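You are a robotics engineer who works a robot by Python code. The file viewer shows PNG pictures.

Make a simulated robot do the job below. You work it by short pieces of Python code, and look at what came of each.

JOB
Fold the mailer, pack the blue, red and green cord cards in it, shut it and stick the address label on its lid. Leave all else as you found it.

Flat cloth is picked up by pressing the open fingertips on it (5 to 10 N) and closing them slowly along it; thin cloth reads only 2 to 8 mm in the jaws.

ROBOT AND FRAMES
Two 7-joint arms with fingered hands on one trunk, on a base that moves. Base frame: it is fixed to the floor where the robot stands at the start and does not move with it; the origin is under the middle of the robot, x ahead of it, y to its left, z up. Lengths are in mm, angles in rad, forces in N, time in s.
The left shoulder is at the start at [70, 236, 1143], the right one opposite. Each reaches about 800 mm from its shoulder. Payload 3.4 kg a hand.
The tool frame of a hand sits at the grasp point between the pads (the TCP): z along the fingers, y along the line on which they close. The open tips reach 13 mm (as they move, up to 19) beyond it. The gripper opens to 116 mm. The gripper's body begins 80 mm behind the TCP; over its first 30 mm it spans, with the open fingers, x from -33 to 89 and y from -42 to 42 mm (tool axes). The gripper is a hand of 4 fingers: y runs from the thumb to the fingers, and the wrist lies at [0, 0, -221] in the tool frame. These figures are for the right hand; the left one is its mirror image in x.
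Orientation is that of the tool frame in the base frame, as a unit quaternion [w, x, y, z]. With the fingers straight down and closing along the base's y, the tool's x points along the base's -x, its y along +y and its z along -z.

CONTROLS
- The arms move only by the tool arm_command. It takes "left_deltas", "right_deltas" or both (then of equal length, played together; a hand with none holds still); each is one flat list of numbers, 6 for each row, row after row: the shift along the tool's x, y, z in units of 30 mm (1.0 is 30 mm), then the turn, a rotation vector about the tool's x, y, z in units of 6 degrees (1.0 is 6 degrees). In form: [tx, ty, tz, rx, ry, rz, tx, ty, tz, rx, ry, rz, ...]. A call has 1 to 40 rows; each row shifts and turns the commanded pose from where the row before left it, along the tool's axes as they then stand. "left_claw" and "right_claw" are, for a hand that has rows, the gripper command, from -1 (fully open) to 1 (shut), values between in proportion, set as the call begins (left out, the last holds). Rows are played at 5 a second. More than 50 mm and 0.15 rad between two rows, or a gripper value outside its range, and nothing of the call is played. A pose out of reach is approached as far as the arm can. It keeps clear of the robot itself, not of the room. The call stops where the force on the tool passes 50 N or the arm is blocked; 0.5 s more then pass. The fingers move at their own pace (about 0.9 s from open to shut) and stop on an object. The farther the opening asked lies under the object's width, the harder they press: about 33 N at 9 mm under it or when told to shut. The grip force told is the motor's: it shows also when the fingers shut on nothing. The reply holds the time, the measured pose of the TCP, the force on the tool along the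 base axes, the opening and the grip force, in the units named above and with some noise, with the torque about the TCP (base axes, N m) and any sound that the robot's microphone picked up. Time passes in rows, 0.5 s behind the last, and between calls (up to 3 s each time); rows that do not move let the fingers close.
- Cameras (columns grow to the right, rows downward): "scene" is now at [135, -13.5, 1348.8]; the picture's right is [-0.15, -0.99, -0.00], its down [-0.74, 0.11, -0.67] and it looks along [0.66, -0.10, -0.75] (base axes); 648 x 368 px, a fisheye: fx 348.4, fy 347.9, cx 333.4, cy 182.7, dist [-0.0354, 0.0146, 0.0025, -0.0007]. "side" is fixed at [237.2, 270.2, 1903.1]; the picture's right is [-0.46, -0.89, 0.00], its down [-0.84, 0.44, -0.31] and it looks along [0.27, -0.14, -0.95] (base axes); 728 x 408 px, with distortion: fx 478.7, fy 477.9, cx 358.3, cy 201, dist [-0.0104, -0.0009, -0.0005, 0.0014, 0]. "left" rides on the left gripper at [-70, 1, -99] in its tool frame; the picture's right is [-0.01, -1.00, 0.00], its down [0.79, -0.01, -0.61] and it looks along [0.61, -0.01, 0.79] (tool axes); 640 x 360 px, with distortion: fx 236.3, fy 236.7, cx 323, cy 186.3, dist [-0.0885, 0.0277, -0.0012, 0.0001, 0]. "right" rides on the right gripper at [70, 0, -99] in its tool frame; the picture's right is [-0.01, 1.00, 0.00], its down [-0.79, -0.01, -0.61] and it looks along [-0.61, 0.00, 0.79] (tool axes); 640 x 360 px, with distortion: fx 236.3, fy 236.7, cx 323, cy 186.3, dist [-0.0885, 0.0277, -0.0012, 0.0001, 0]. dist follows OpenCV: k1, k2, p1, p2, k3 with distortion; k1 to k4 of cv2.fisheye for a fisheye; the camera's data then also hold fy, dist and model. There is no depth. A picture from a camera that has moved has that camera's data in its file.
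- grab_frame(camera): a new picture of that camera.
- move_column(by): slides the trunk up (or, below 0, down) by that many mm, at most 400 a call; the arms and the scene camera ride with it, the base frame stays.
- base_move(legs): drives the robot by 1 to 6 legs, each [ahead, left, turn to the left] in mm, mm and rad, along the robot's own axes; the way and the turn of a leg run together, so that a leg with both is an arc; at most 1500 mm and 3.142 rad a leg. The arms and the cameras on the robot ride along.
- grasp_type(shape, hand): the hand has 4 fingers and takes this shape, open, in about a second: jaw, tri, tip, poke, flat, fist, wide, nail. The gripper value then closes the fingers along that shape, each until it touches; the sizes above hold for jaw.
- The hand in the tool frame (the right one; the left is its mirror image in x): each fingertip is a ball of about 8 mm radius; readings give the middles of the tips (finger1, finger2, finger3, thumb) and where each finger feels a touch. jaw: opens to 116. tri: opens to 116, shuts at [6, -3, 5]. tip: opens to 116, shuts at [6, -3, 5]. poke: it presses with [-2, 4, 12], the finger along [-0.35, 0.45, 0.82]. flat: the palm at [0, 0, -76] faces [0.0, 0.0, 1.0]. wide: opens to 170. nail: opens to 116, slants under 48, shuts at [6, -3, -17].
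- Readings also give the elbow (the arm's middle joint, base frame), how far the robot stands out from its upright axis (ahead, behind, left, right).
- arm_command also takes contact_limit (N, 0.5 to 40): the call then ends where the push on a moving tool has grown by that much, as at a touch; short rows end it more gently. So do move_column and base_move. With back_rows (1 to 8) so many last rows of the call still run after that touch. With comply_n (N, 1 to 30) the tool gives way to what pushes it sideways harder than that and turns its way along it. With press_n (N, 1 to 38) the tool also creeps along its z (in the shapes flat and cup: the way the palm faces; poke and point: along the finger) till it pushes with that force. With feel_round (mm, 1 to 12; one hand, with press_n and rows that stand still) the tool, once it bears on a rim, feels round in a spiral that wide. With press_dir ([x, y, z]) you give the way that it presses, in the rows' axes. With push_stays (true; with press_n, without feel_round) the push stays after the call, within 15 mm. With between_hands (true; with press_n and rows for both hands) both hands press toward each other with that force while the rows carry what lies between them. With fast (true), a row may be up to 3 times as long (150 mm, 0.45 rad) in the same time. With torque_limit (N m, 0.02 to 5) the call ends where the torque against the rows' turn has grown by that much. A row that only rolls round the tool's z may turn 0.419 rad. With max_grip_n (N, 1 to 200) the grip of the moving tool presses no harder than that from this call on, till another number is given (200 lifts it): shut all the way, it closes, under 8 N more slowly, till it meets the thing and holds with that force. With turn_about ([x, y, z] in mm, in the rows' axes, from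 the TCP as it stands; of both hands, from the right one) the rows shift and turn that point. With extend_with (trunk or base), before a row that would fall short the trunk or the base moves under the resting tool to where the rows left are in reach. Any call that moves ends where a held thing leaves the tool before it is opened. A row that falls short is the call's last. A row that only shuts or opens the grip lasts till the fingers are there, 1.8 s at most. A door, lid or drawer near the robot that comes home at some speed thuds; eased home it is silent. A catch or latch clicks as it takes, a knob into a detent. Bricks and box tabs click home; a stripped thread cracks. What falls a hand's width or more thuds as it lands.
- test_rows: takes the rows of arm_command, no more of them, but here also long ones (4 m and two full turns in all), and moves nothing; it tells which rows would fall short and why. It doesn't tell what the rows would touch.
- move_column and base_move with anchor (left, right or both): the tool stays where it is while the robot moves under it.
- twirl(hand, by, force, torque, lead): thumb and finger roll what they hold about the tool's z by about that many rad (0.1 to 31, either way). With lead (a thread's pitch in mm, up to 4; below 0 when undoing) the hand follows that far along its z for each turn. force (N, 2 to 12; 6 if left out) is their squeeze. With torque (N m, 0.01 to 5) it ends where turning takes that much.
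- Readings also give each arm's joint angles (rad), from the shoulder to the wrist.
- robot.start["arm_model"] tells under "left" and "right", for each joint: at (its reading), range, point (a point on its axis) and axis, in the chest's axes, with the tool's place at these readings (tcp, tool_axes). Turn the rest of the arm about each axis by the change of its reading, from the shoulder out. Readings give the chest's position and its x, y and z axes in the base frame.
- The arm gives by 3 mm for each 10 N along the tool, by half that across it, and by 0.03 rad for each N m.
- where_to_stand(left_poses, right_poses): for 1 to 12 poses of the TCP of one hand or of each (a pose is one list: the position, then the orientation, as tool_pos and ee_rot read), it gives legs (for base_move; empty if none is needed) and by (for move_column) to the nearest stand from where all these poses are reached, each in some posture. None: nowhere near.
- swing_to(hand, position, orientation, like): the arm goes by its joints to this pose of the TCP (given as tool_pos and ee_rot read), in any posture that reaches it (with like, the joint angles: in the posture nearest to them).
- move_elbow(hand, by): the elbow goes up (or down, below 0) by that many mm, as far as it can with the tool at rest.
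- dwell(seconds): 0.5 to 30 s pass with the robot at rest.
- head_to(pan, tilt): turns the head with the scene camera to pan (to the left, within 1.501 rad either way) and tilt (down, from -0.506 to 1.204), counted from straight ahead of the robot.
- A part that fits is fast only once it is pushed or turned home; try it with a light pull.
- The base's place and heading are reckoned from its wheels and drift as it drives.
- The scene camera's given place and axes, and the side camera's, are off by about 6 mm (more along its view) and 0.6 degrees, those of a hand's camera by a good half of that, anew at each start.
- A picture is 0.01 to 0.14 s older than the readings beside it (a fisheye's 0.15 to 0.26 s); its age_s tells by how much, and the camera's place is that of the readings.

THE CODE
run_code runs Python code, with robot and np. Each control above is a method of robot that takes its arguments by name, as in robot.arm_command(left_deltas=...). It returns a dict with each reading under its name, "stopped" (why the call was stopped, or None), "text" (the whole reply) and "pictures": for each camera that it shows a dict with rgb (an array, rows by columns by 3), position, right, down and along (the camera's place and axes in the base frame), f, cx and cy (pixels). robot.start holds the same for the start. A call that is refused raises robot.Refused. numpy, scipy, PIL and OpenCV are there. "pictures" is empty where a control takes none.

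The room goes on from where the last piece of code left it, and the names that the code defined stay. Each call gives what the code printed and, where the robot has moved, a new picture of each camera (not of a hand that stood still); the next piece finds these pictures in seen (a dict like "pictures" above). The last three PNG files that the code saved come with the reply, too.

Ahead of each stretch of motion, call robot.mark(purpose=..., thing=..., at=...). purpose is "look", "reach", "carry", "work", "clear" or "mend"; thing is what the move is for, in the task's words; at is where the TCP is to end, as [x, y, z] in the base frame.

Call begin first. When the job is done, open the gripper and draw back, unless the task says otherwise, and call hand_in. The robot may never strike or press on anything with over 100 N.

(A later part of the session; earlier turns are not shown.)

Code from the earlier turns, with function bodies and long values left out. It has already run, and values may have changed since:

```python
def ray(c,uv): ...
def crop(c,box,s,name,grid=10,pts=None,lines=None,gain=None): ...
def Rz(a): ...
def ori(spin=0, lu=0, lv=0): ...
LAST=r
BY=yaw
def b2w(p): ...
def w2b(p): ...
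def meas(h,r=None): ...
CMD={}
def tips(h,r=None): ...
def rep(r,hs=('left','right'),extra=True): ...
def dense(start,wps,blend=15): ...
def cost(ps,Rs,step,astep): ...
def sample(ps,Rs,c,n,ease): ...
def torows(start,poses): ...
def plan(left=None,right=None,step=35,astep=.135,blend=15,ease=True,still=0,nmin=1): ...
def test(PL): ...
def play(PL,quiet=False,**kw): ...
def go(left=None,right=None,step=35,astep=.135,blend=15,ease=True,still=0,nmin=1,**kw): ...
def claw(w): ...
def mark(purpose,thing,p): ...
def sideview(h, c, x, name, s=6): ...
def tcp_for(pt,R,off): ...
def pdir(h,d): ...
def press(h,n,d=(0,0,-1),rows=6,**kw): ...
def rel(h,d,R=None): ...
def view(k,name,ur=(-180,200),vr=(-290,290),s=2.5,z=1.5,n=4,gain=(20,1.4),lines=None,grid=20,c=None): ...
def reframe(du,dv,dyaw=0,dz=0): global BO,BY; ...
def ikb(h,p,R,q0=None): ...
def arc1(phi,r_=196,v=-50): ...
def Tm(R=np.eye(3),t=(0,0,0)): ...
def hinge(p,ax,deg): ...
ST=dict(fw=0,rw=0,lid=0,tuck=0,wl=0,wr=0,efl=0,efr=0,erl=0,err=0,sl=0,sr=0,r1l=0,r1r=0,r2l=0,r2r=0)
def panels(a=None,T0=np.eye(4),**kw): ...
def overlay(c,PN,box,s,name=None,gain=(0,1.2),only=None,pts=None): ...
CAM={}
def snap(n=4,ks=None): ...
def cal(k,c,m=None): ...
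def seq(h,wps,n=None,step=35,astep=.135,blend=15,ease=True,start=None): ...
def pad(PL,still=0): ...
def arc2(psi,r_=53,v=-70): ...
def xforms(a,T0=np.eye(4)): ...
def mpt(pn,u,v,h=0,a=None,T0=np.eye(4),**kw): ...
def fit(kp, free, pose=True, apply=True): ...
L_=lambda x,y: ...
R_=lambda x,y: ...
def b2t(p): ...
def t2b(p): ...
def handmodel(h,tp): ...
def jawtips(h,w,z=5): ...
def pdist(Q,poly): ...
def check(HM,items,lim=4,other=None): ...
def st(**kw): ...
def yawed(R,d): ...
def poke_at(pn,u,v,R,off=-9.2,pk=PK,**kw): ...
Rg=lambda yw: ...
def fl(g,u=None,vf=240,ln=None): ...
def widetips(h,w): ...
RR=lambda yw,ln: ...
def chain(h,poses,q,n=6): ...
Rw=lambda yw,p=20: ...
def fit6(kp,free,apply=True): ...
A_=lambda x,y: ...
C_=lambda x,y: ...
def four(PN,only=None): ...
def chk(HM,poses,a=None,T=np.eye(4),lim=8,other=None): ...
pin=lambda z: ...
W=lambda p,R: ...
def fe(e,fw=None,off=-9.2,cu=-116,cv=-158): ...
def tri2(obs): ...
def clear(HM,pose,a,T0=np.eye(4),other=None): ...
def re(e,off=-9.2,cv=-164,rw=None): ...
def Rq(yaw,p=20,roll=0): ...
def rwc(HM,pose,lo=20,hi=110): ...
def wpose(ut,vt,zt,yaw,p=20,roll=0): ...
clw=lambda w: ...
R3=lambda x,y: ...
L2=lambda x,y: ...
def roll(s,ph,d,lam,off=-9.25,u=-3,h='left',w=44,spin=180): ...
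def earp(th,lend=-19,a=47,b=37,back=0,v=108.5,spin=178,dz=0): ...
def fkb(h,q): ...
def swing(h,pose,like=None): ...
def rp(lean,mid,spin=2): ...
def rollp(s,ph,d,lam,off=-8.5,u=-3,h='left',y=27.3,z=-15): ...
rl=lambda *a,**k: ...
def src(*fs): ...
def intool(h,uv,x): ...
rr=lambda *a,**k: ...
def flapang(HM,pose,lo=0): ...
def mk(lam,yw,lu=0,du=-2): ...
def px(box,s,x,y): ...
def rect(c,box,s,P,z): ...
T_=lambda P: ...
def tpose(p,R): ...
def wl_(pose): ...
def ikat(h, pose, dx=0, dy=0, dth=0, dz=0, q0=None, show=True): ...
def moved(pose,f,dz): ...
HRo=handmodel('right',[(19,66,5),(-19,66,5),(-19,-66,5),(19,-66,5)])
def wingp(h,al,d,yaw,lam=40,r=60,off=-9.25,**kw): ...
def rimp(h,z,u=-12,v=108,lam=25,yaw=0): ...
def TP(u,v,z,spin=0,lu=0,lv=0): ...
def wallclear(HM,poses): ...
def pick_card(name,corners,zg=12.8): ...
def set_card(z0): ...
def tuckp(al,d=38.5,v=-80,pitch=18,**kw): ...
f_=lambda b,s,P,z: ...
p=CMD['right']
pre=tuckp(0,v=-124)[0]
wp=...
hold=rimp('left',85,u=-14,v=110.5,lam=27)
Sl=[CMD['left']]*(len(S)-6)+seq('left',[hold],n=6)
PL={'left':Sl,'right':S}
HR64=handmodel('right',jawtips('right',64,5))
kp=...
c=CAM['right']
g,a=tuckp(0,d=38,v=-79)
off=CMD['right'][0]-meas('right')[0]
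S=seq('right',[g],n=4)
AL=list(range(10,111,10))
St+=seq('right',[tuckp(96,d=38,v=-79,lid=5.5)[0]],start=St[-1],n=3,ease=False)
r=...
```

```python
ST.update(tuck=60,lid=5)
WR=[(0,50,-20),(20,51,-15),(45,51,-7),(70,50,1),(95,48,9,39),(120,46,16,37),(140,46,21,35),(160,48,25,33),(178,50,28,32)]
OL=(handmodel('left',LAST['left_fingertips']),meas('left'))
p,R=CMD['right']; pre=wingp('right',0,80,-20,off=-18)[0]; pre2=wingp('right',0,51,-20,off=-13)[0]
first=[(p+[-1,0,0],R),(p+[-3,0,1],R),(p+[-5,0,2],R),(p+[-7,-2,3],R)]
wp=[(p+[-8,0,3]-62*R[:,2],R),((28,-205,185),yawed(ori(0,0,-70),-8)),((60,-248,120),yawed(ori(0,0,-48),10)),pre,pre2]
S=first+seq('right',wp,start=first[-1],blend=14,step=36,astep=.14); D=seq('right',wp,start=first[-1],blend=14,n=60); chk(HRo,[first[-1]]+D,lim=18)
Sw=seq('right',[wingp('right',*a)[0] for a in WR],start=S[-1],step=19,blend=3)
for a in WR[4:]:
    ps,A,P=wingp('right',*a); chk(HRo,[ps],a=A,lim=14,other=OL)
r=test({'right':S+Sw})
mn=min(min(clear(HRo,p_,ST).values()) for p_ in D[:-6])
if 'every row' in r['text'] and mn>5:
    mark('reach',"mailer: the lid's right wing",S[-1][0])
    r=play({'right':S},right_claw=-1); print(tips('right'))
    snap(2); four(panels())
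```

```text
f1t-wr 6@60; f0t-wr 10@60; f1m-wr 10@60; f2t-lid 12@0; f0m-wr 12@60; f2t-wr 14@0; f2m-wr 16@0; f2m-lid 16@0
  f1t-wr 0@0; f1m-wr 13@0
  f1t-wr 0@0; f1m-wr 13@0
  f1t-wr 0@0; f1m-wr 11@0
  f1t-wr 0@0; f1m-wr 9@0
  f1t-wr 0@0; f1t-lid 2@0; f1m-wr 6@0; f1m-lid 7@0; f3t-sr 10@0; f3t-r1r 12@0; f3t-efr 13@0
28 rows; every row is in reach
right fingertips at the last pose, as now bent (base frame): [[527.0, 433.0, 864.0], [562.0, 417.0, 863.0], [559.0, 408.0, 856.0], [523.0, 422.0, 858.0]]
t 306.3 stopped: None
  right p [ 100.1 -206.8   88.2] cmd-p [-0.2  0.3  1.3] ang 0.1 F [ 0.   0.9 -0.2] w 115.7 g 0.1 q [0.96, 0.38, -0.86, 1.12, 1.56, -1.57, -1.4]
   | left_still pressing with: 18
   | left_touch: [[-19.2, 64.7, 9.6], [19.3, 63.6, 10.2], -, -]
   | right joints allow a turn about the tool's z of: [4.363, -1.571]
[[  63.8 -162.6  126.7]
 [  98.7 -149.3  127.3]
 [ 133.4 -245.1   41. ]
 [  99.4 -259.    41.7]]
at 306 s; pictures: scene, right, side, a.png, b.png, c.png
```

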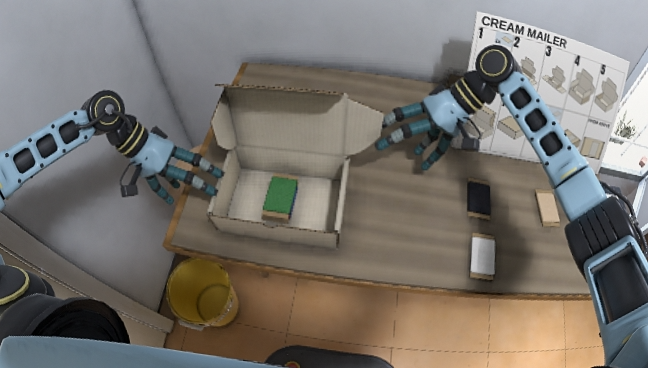

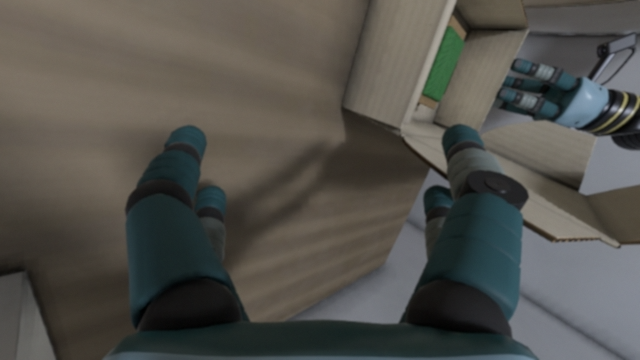

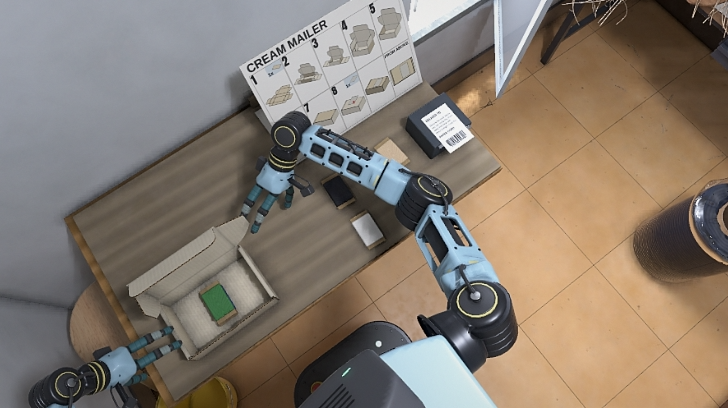

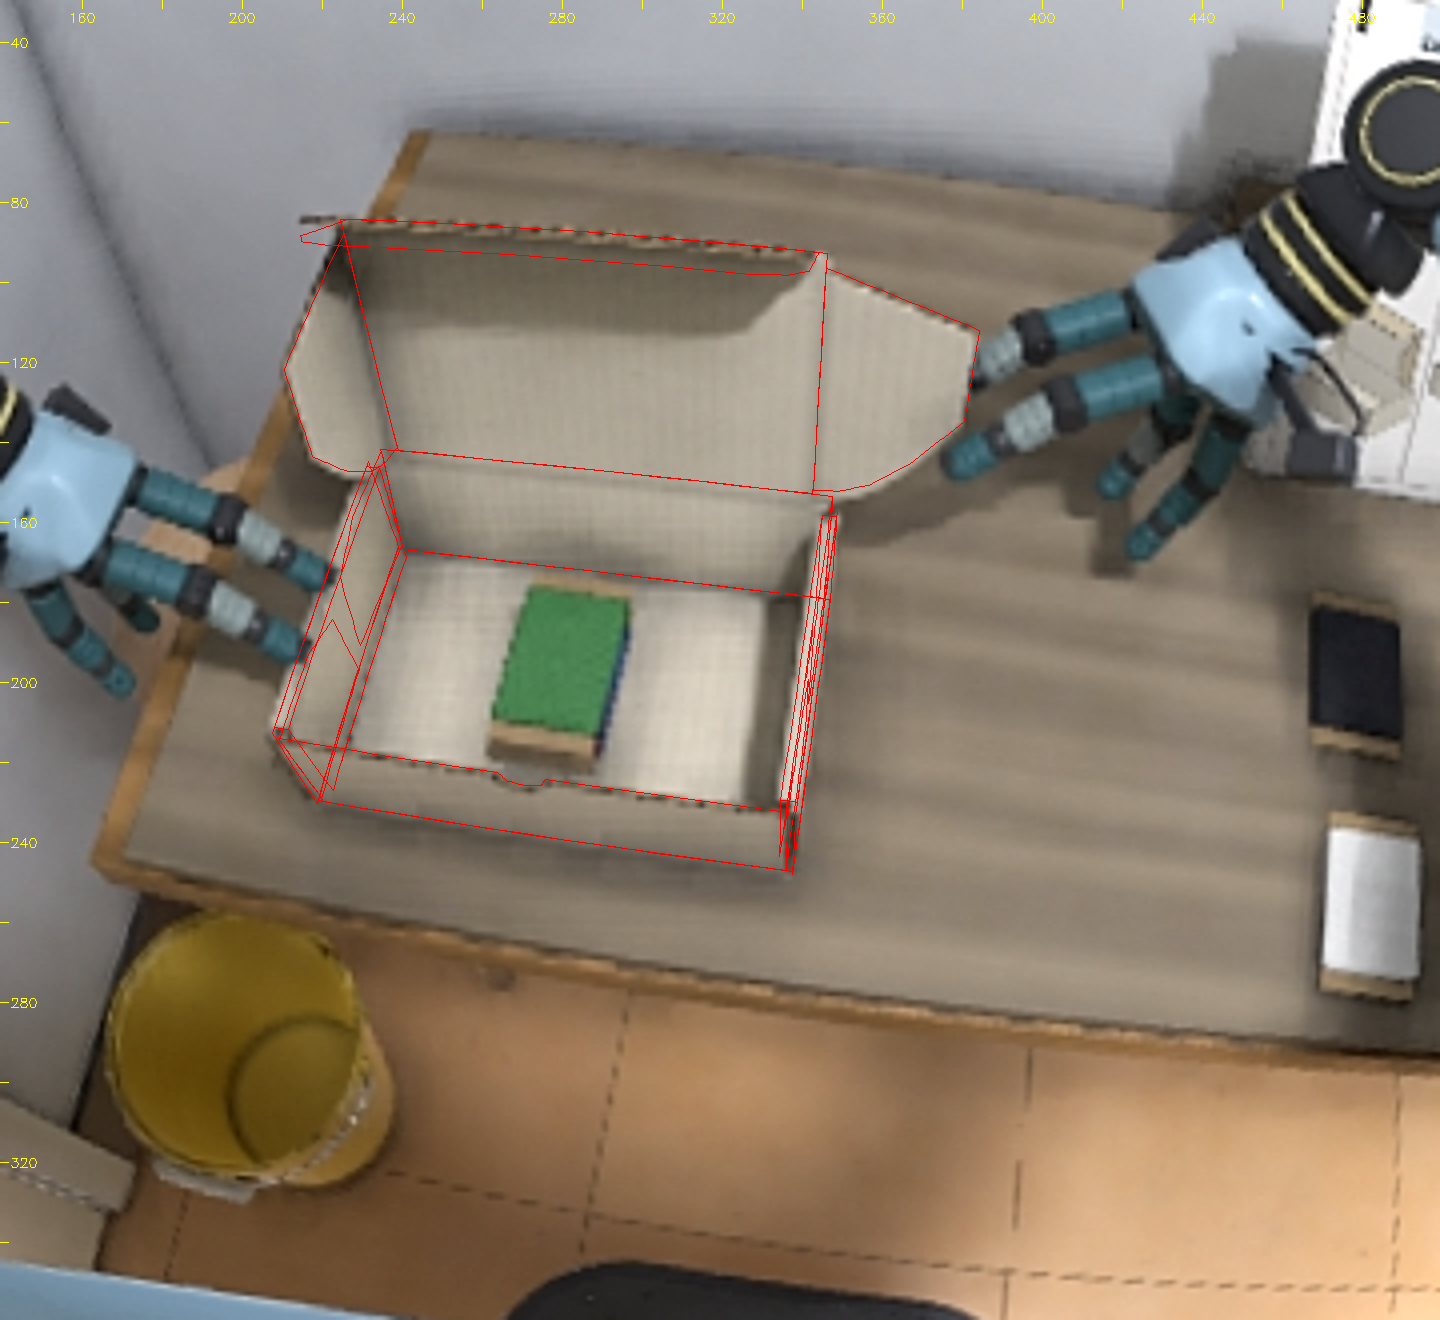

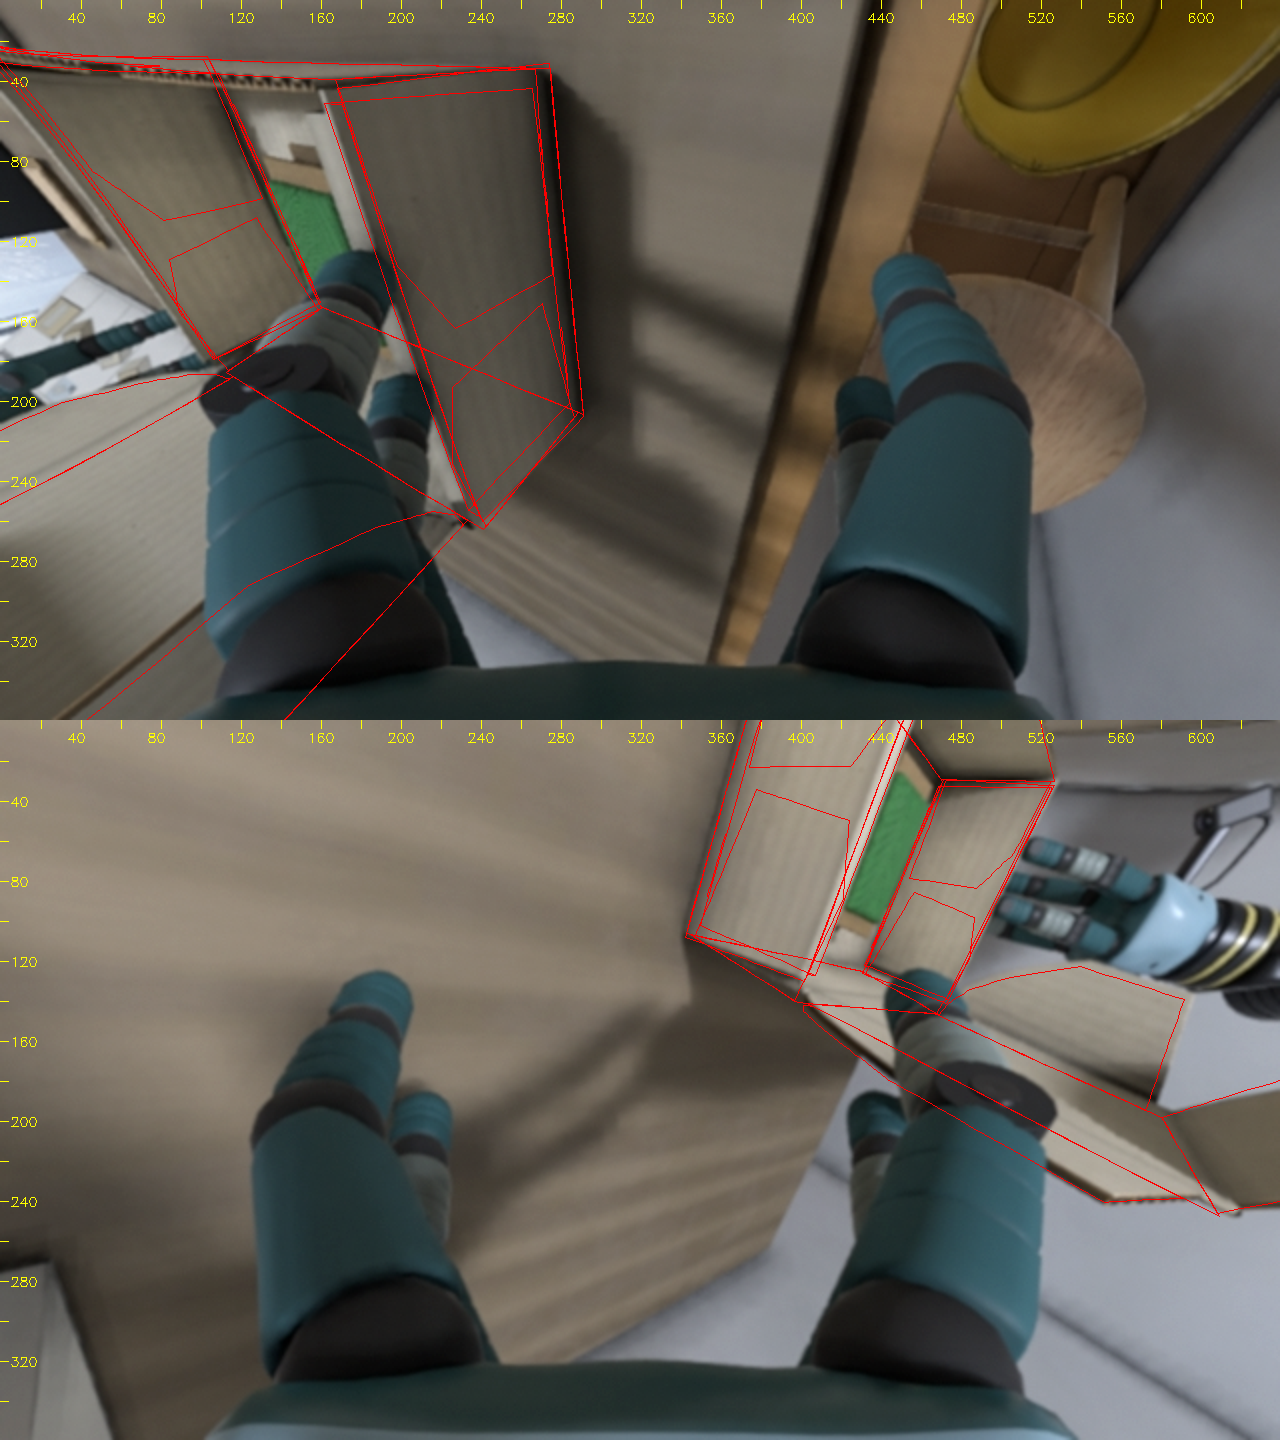

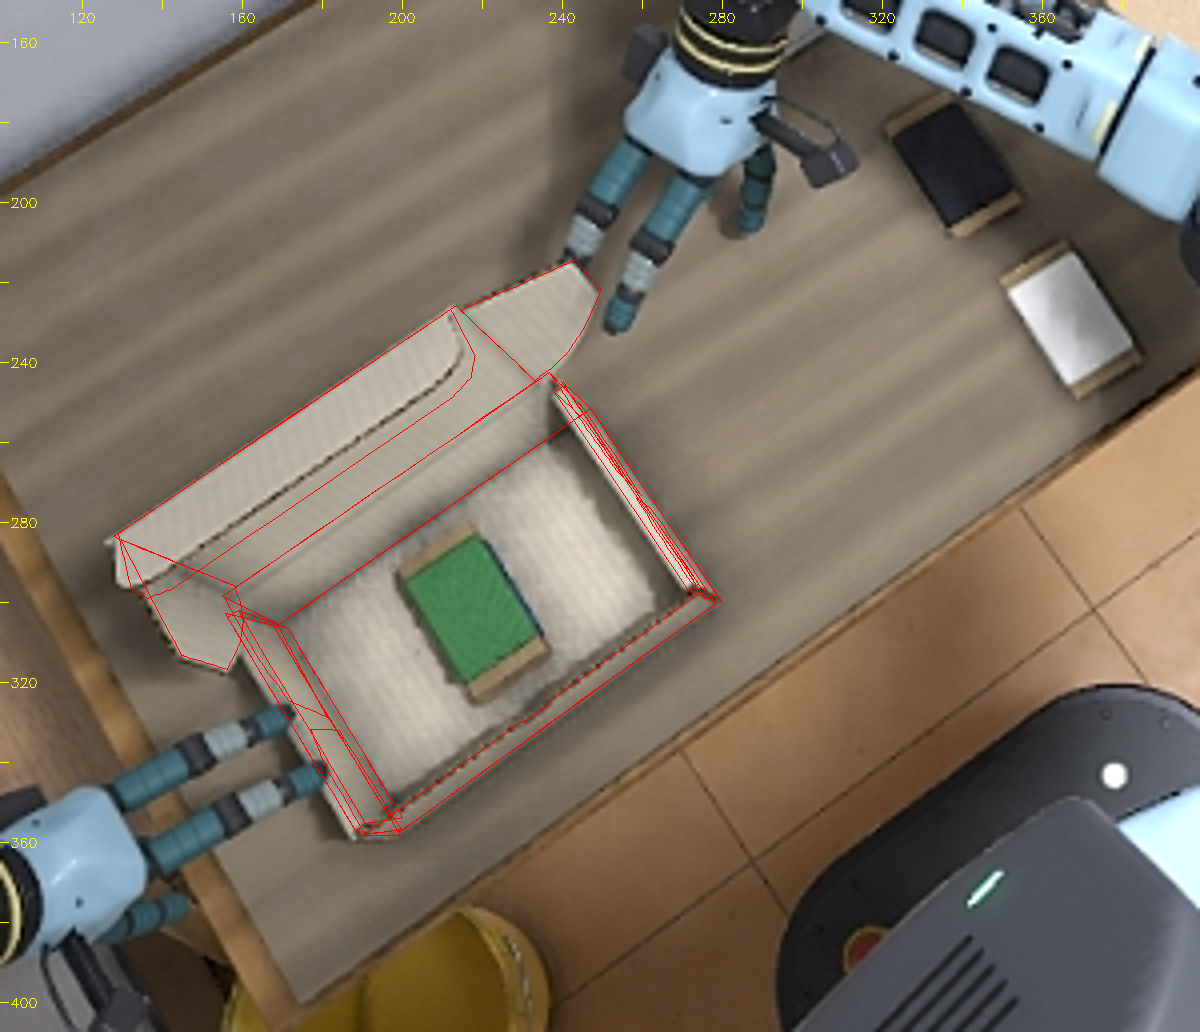

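```python
ST.update(tuck=52,rw=83,lid=2)
RW=[83,84,85,85,85,84,83,82,81.5]; LD=[2,3.5,4,4,3,2,1.5,1.5,1.5]
Sw=seq('right',[wingp('right',*a,rw=x,lid=y)[0] for a,x,y in zip(WR,RW,LD)],step=17,blend=3); r=test({'right':Sw})
if 'every row' in r['text']:
    mark('work',"mailer: crease the lid's right wing",Sw[-1][0])
    r=play({'right':Sw}); rep(r,('left',),False); print(tips('right'),tips('left'))
    snap(2); four(panels(wr=168,rw=81,lid=-1))
```

```text
13 rows; every row is in reach
right fingertips at the last pose, as now bent (base frame): [[545.0, 478.0, 893.0], [581.0, 466.0, 893.0], [545.0, 360.0, 824.0], [509.0, 372.0, 824.0]]
t 309.5 stopped: None
  right p [ 39.  -98.2 109.3] cmd-p [-5.2  6.5 -9.9] ang 4.8 F [  5.6 -25.9  17.1] w 115.8 g 0.1 q [0.73, 0.4, -0.96, 1.91, 0.85, -1.31, 0.06]
   | left_still pressing with: 18
   | left_touch: [[-17.3, 61.5, 13.8], -, -, -]
   | right_touch: [-, [-13.1, 64.0, -23.8], -, -]
   | right joints allow a turn about the tool's z of: [2.793, -3.316]
t 309.5 stopped: None
  left p [-14.4 176.3  50.3] cmd-p [-0.7 -3.8 -4.2] ang 2.2 F [-2.2 26.  22.6] w 115.7 g 0.1 q [0.71, 1.42, -1.06, 1.77, -1.21, 1.13, 1.71]
[[  50.7  -40.1  144.6]
 [  86.3  -54.4  154.1]
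 [  29.4 -150.6   64.9]
 [  -3.3 -133.7   66.3]] [[-33.3 123.6  71.2]
 [  3.9 117.   78.6]
 [  5.9 229.9  12.9]
 [-32.6 230.8  13.3]]
at 310 s; pictures: scene, right, left, side, a.png, b.png, c.png
```

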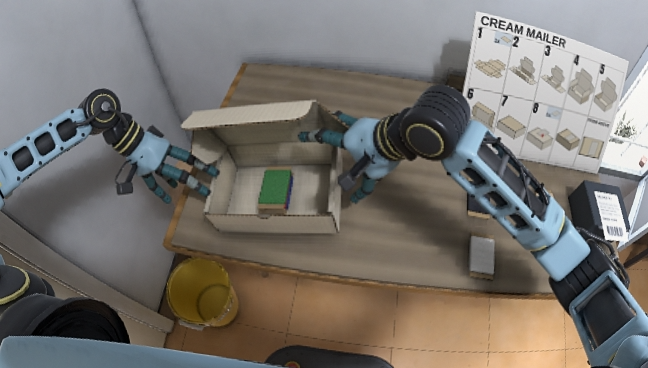

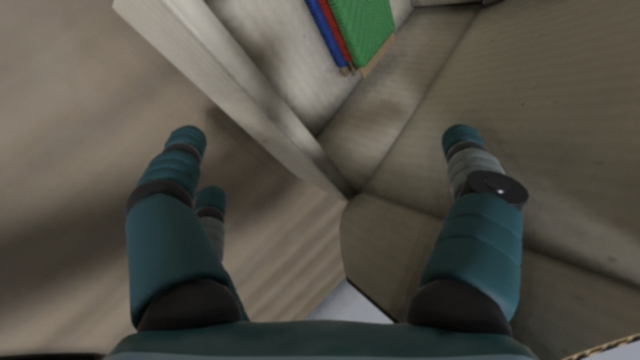

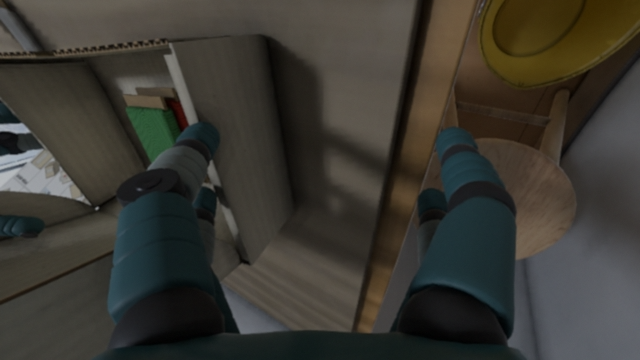

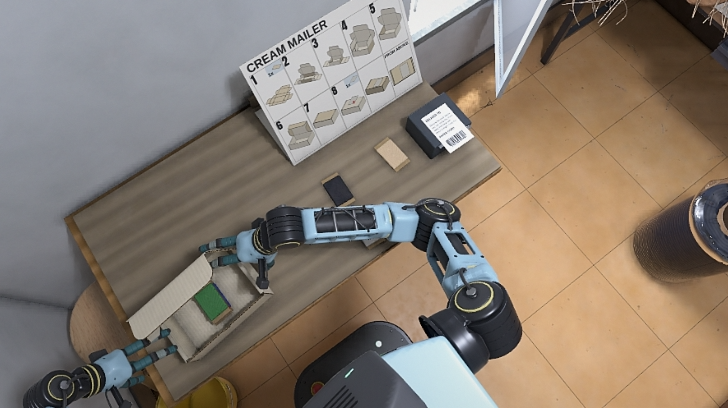

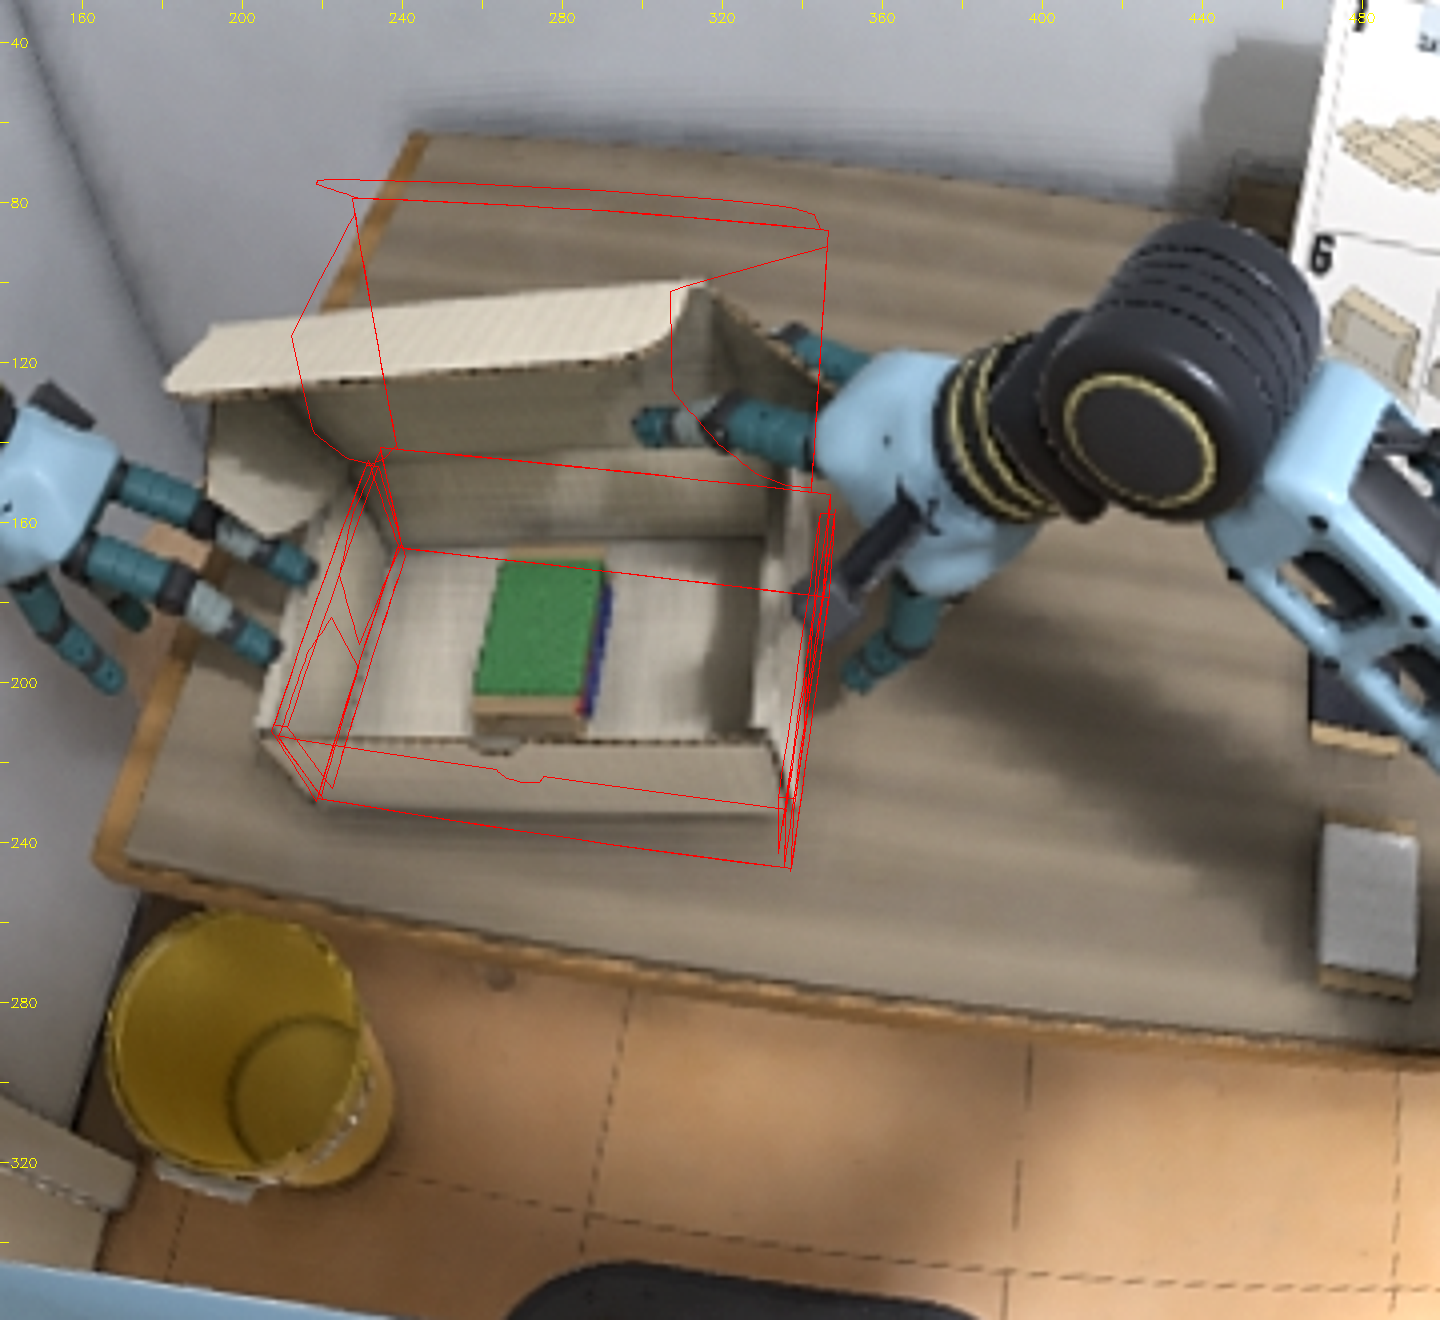

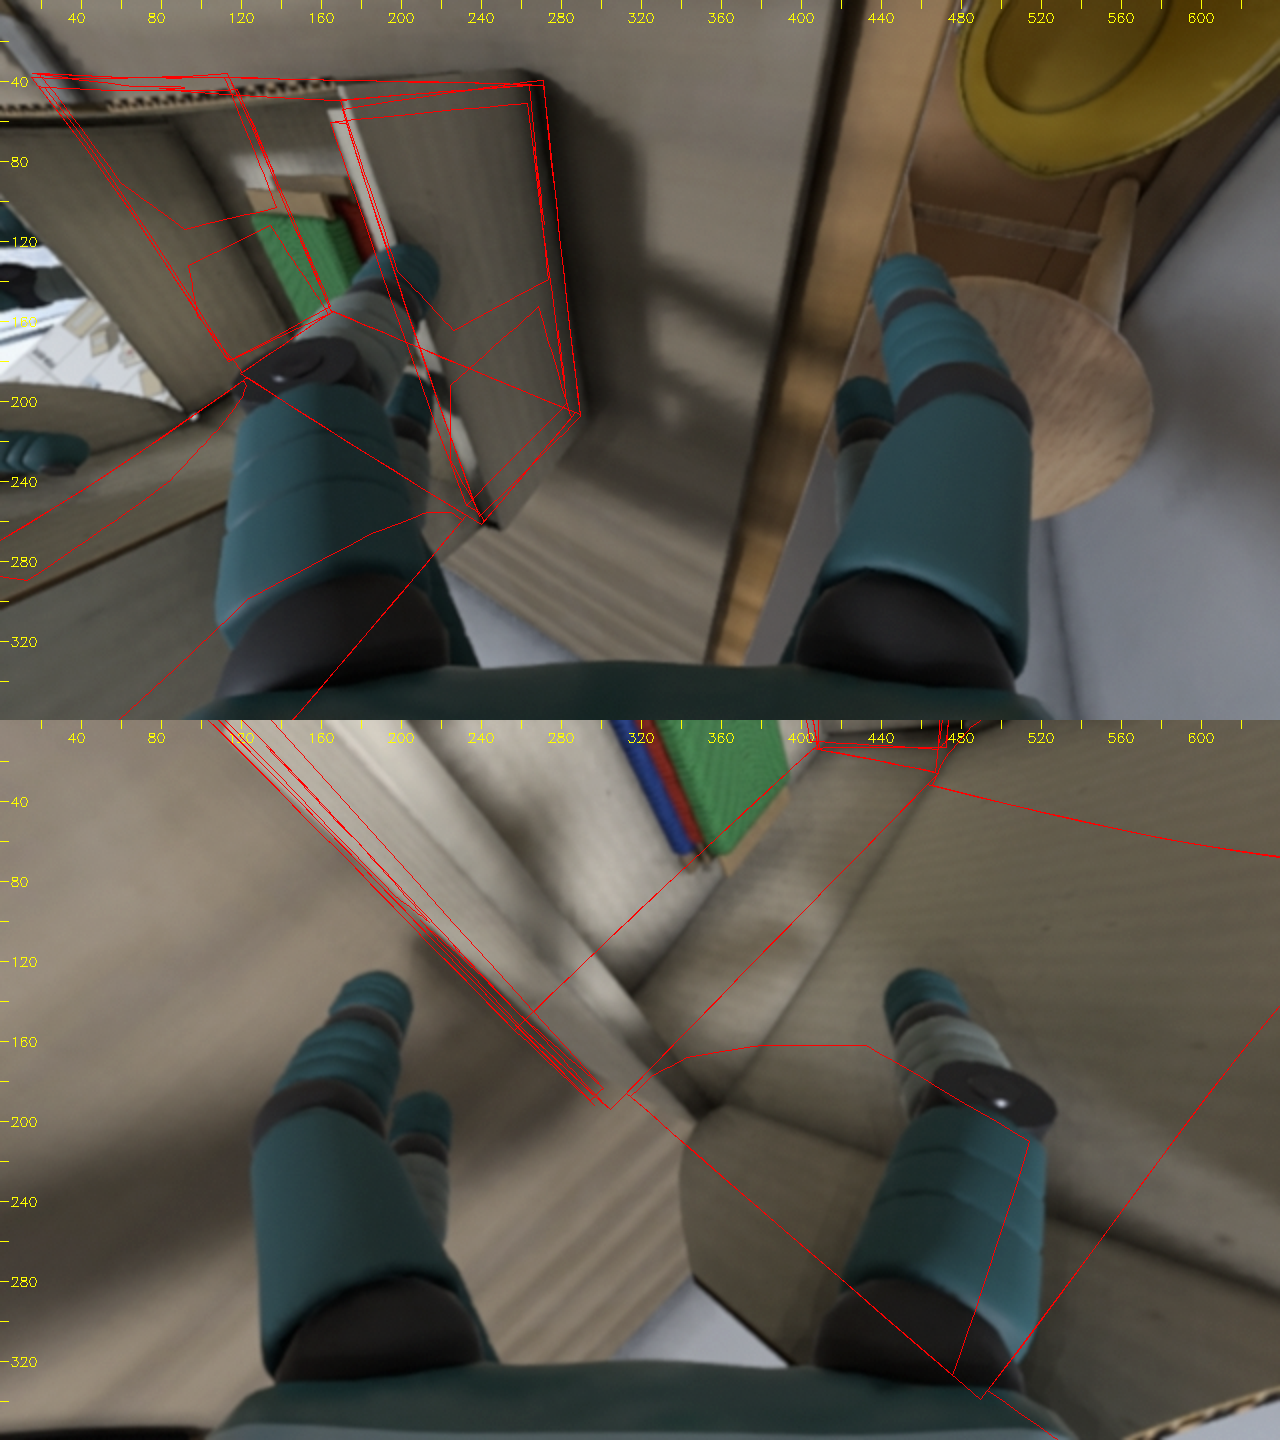

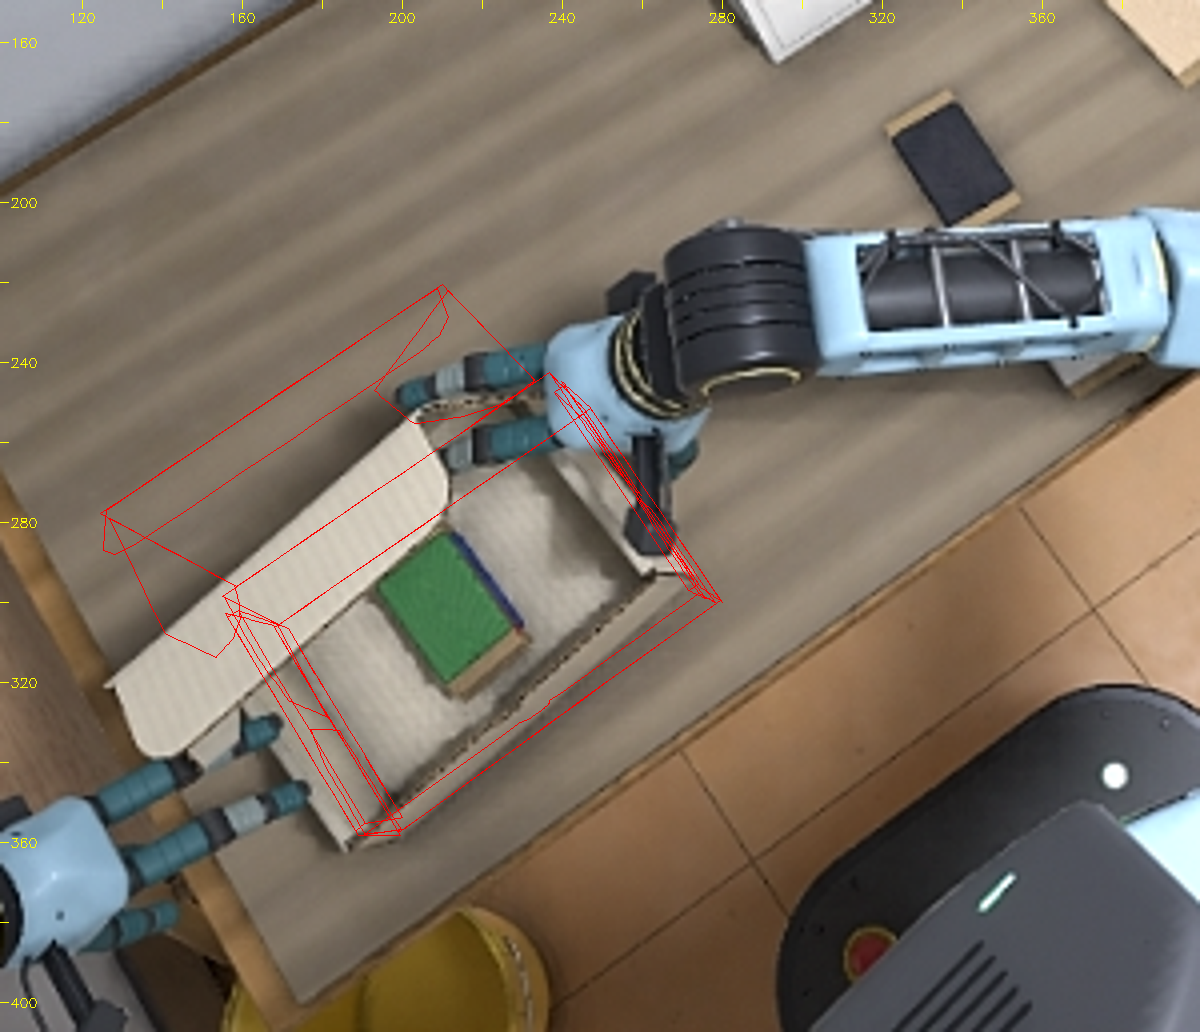

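```python
ST0=dict(ST); ST.update(lid=25,wr=20,rw=88)
kp=[A_(706,283)+('lid',279.5,-98.5),A_(212,327)+('lid',279.5,98.5),A_(259,735)+('fw',-140.5,107.5),A_(318,803)+('base',-71.5,110.5),A_(768,742)+('fw',-140.5,-107.5),A_(283,535)+('wl',201,160),A_(208,490)+('wl',252,160),A_(405,548)+('base',71.5,103),A_(765,536)+('base',71.5,-103),
C_(107,686)+('lid',279.5,98.5),C_(416,410)+('lid',279.5,-98.5),C_(345,851)+('sl',-73,180),C_(655,574)+('fw',-140.5,-107.5),
R_(694,1277)+('wr',201,-160),R_(226,726)+('base',-71.5,-110.5),L_(342,88)+('sl',-73,180),L_(497,528)+('sl',73,180),L_(193,417)+('lid',141,-98.5)]
T0=fit6(kp,['rw','lid','wr','wl','fw'],apply=False)
print(LAST['right_torque'],LAST['left_torque'])
```

```text
u v yaw pitch roll z [ 4.9  4.   4.4 -0.6 -8.3 20.3] {'rw': 92.8, 'lid': 10.5, 'wr': 39.0, 'wl': 93.2, 'fw': 88.8} res [2.3 1.6 0.1 0.3 1.1 1.7 2.  2.8 6.3 0.5 1.2 0.8 0.9 0.2 1.6 0.2 2.8 0.8]
[2.5, -0.04, -0.59] [-1.81, 0.05, -0.57]
at 310 s; pictures: none, as the robot has not moved
```

```python
ST.update(rw=91,lid=7,wr=30,wl=85)
tg,A,P=wingp('right',30,50,2,38); print(tg[0],P,CMD['right'][0])
p,R=CMD['right']
wp=[(p+[-10,-36,3],yawed(ori(0,0,-33),-26)),(p+[-4,-72,0],yawed(ori(0,0,-35),-16)),tg]
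S=seq('right',wp,step=18,blend=8); r=test({'right':S})
for s_ in S: print(np.round(np.array([(19,66,5),(-19,66,5)])@s_[1].T+s_[0]).tolist())
if 'every row' in r['text']:
    mark('mend',"mailer: draw back along the lid's right wing",tg[0])
    r=play({'right':S}); rep(r,('left',),False); print(tips('right'),tips('left'))
    snap(2); four(panels())
```

```text
[  24.2 -200.8   90.3] [  45.1 -146.4  127. ] [ 33.8 -91.7  99.4]
8 rows; every row is in reach
right fingertips at the last pose, as now bent (base frame): [[526.0, 360.0, 891.0], [563.0, 369.0, 901.0], [576.0, 261.0, 809.0], [539.0, 256.0, 810.0]]
[[42.0, -38.0, 131.0], [76.0, -56.0, 131.0]]
[[37.0, -52.0, 132.0], [71.0, -69.0, 132.0]]
[[32.0, -69.0, 134.0], [67.0, -85.0, 134.0]]
[[30.0, -86.0, 134.0], [65.0, -99.0, 134.0]]
[[26.0, -103.0, 133.0], [63.0, -114.0, 133.0]]
[[19.0, -121.0, 131.0], [56.0, -128.0, 131.0]]
[[11.0, -137.0, 128.0], [49.0, -140.0, 128.0]]
[[7.0, -145.0, 127.0], [45.0, -146.0, 127.0]]
t 311.9 stopped: None
  right p [  25.8 -199.5   89.9] cmd-p [-1.6 -1.3  0.4] ang 0.2 F [ 0.8 -0.1 -0.4] w 115.8 g 0.1 q [0.66, 0.7, -0.82, 1.85, 1.4, -1.28, -0.75]
   | left_still pressing with: 18
   | left_touch: [[-22.9, 84.8, 2.9], -, -, -]
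   | right_touch: [-, [-11.8, 71.2, 8.0], -, -]
   | right joints allow a turn about the tool's z of: [3.84, -2.269]
t 311.9 stopped: None
  left p [-14.6 170.6  31.7] cmd-p [-0.4  1.9 14.4] ang 0.6 F [-0.9  0.6 11.5] w 115.9 g 0.0 q [0.69, 1.4, -1.08, 1.78, -1.27, 1.09, 1.76]
[[   8.8 -143.6  126.6]
 [  46.1 -143.8  126.5]
 [  42.2 -249.    44.3]
 [   5.4 -249.2   45.1]] [[-34.5 102.8  69.7]
 [  4.1 110.6  58.2]
 [  5.2 225.4  -4.2]
 [-33.3 226.1  -3.6]]
at 312 s; pictures: scene, right, left, side, a.png, b.png, c.png
```

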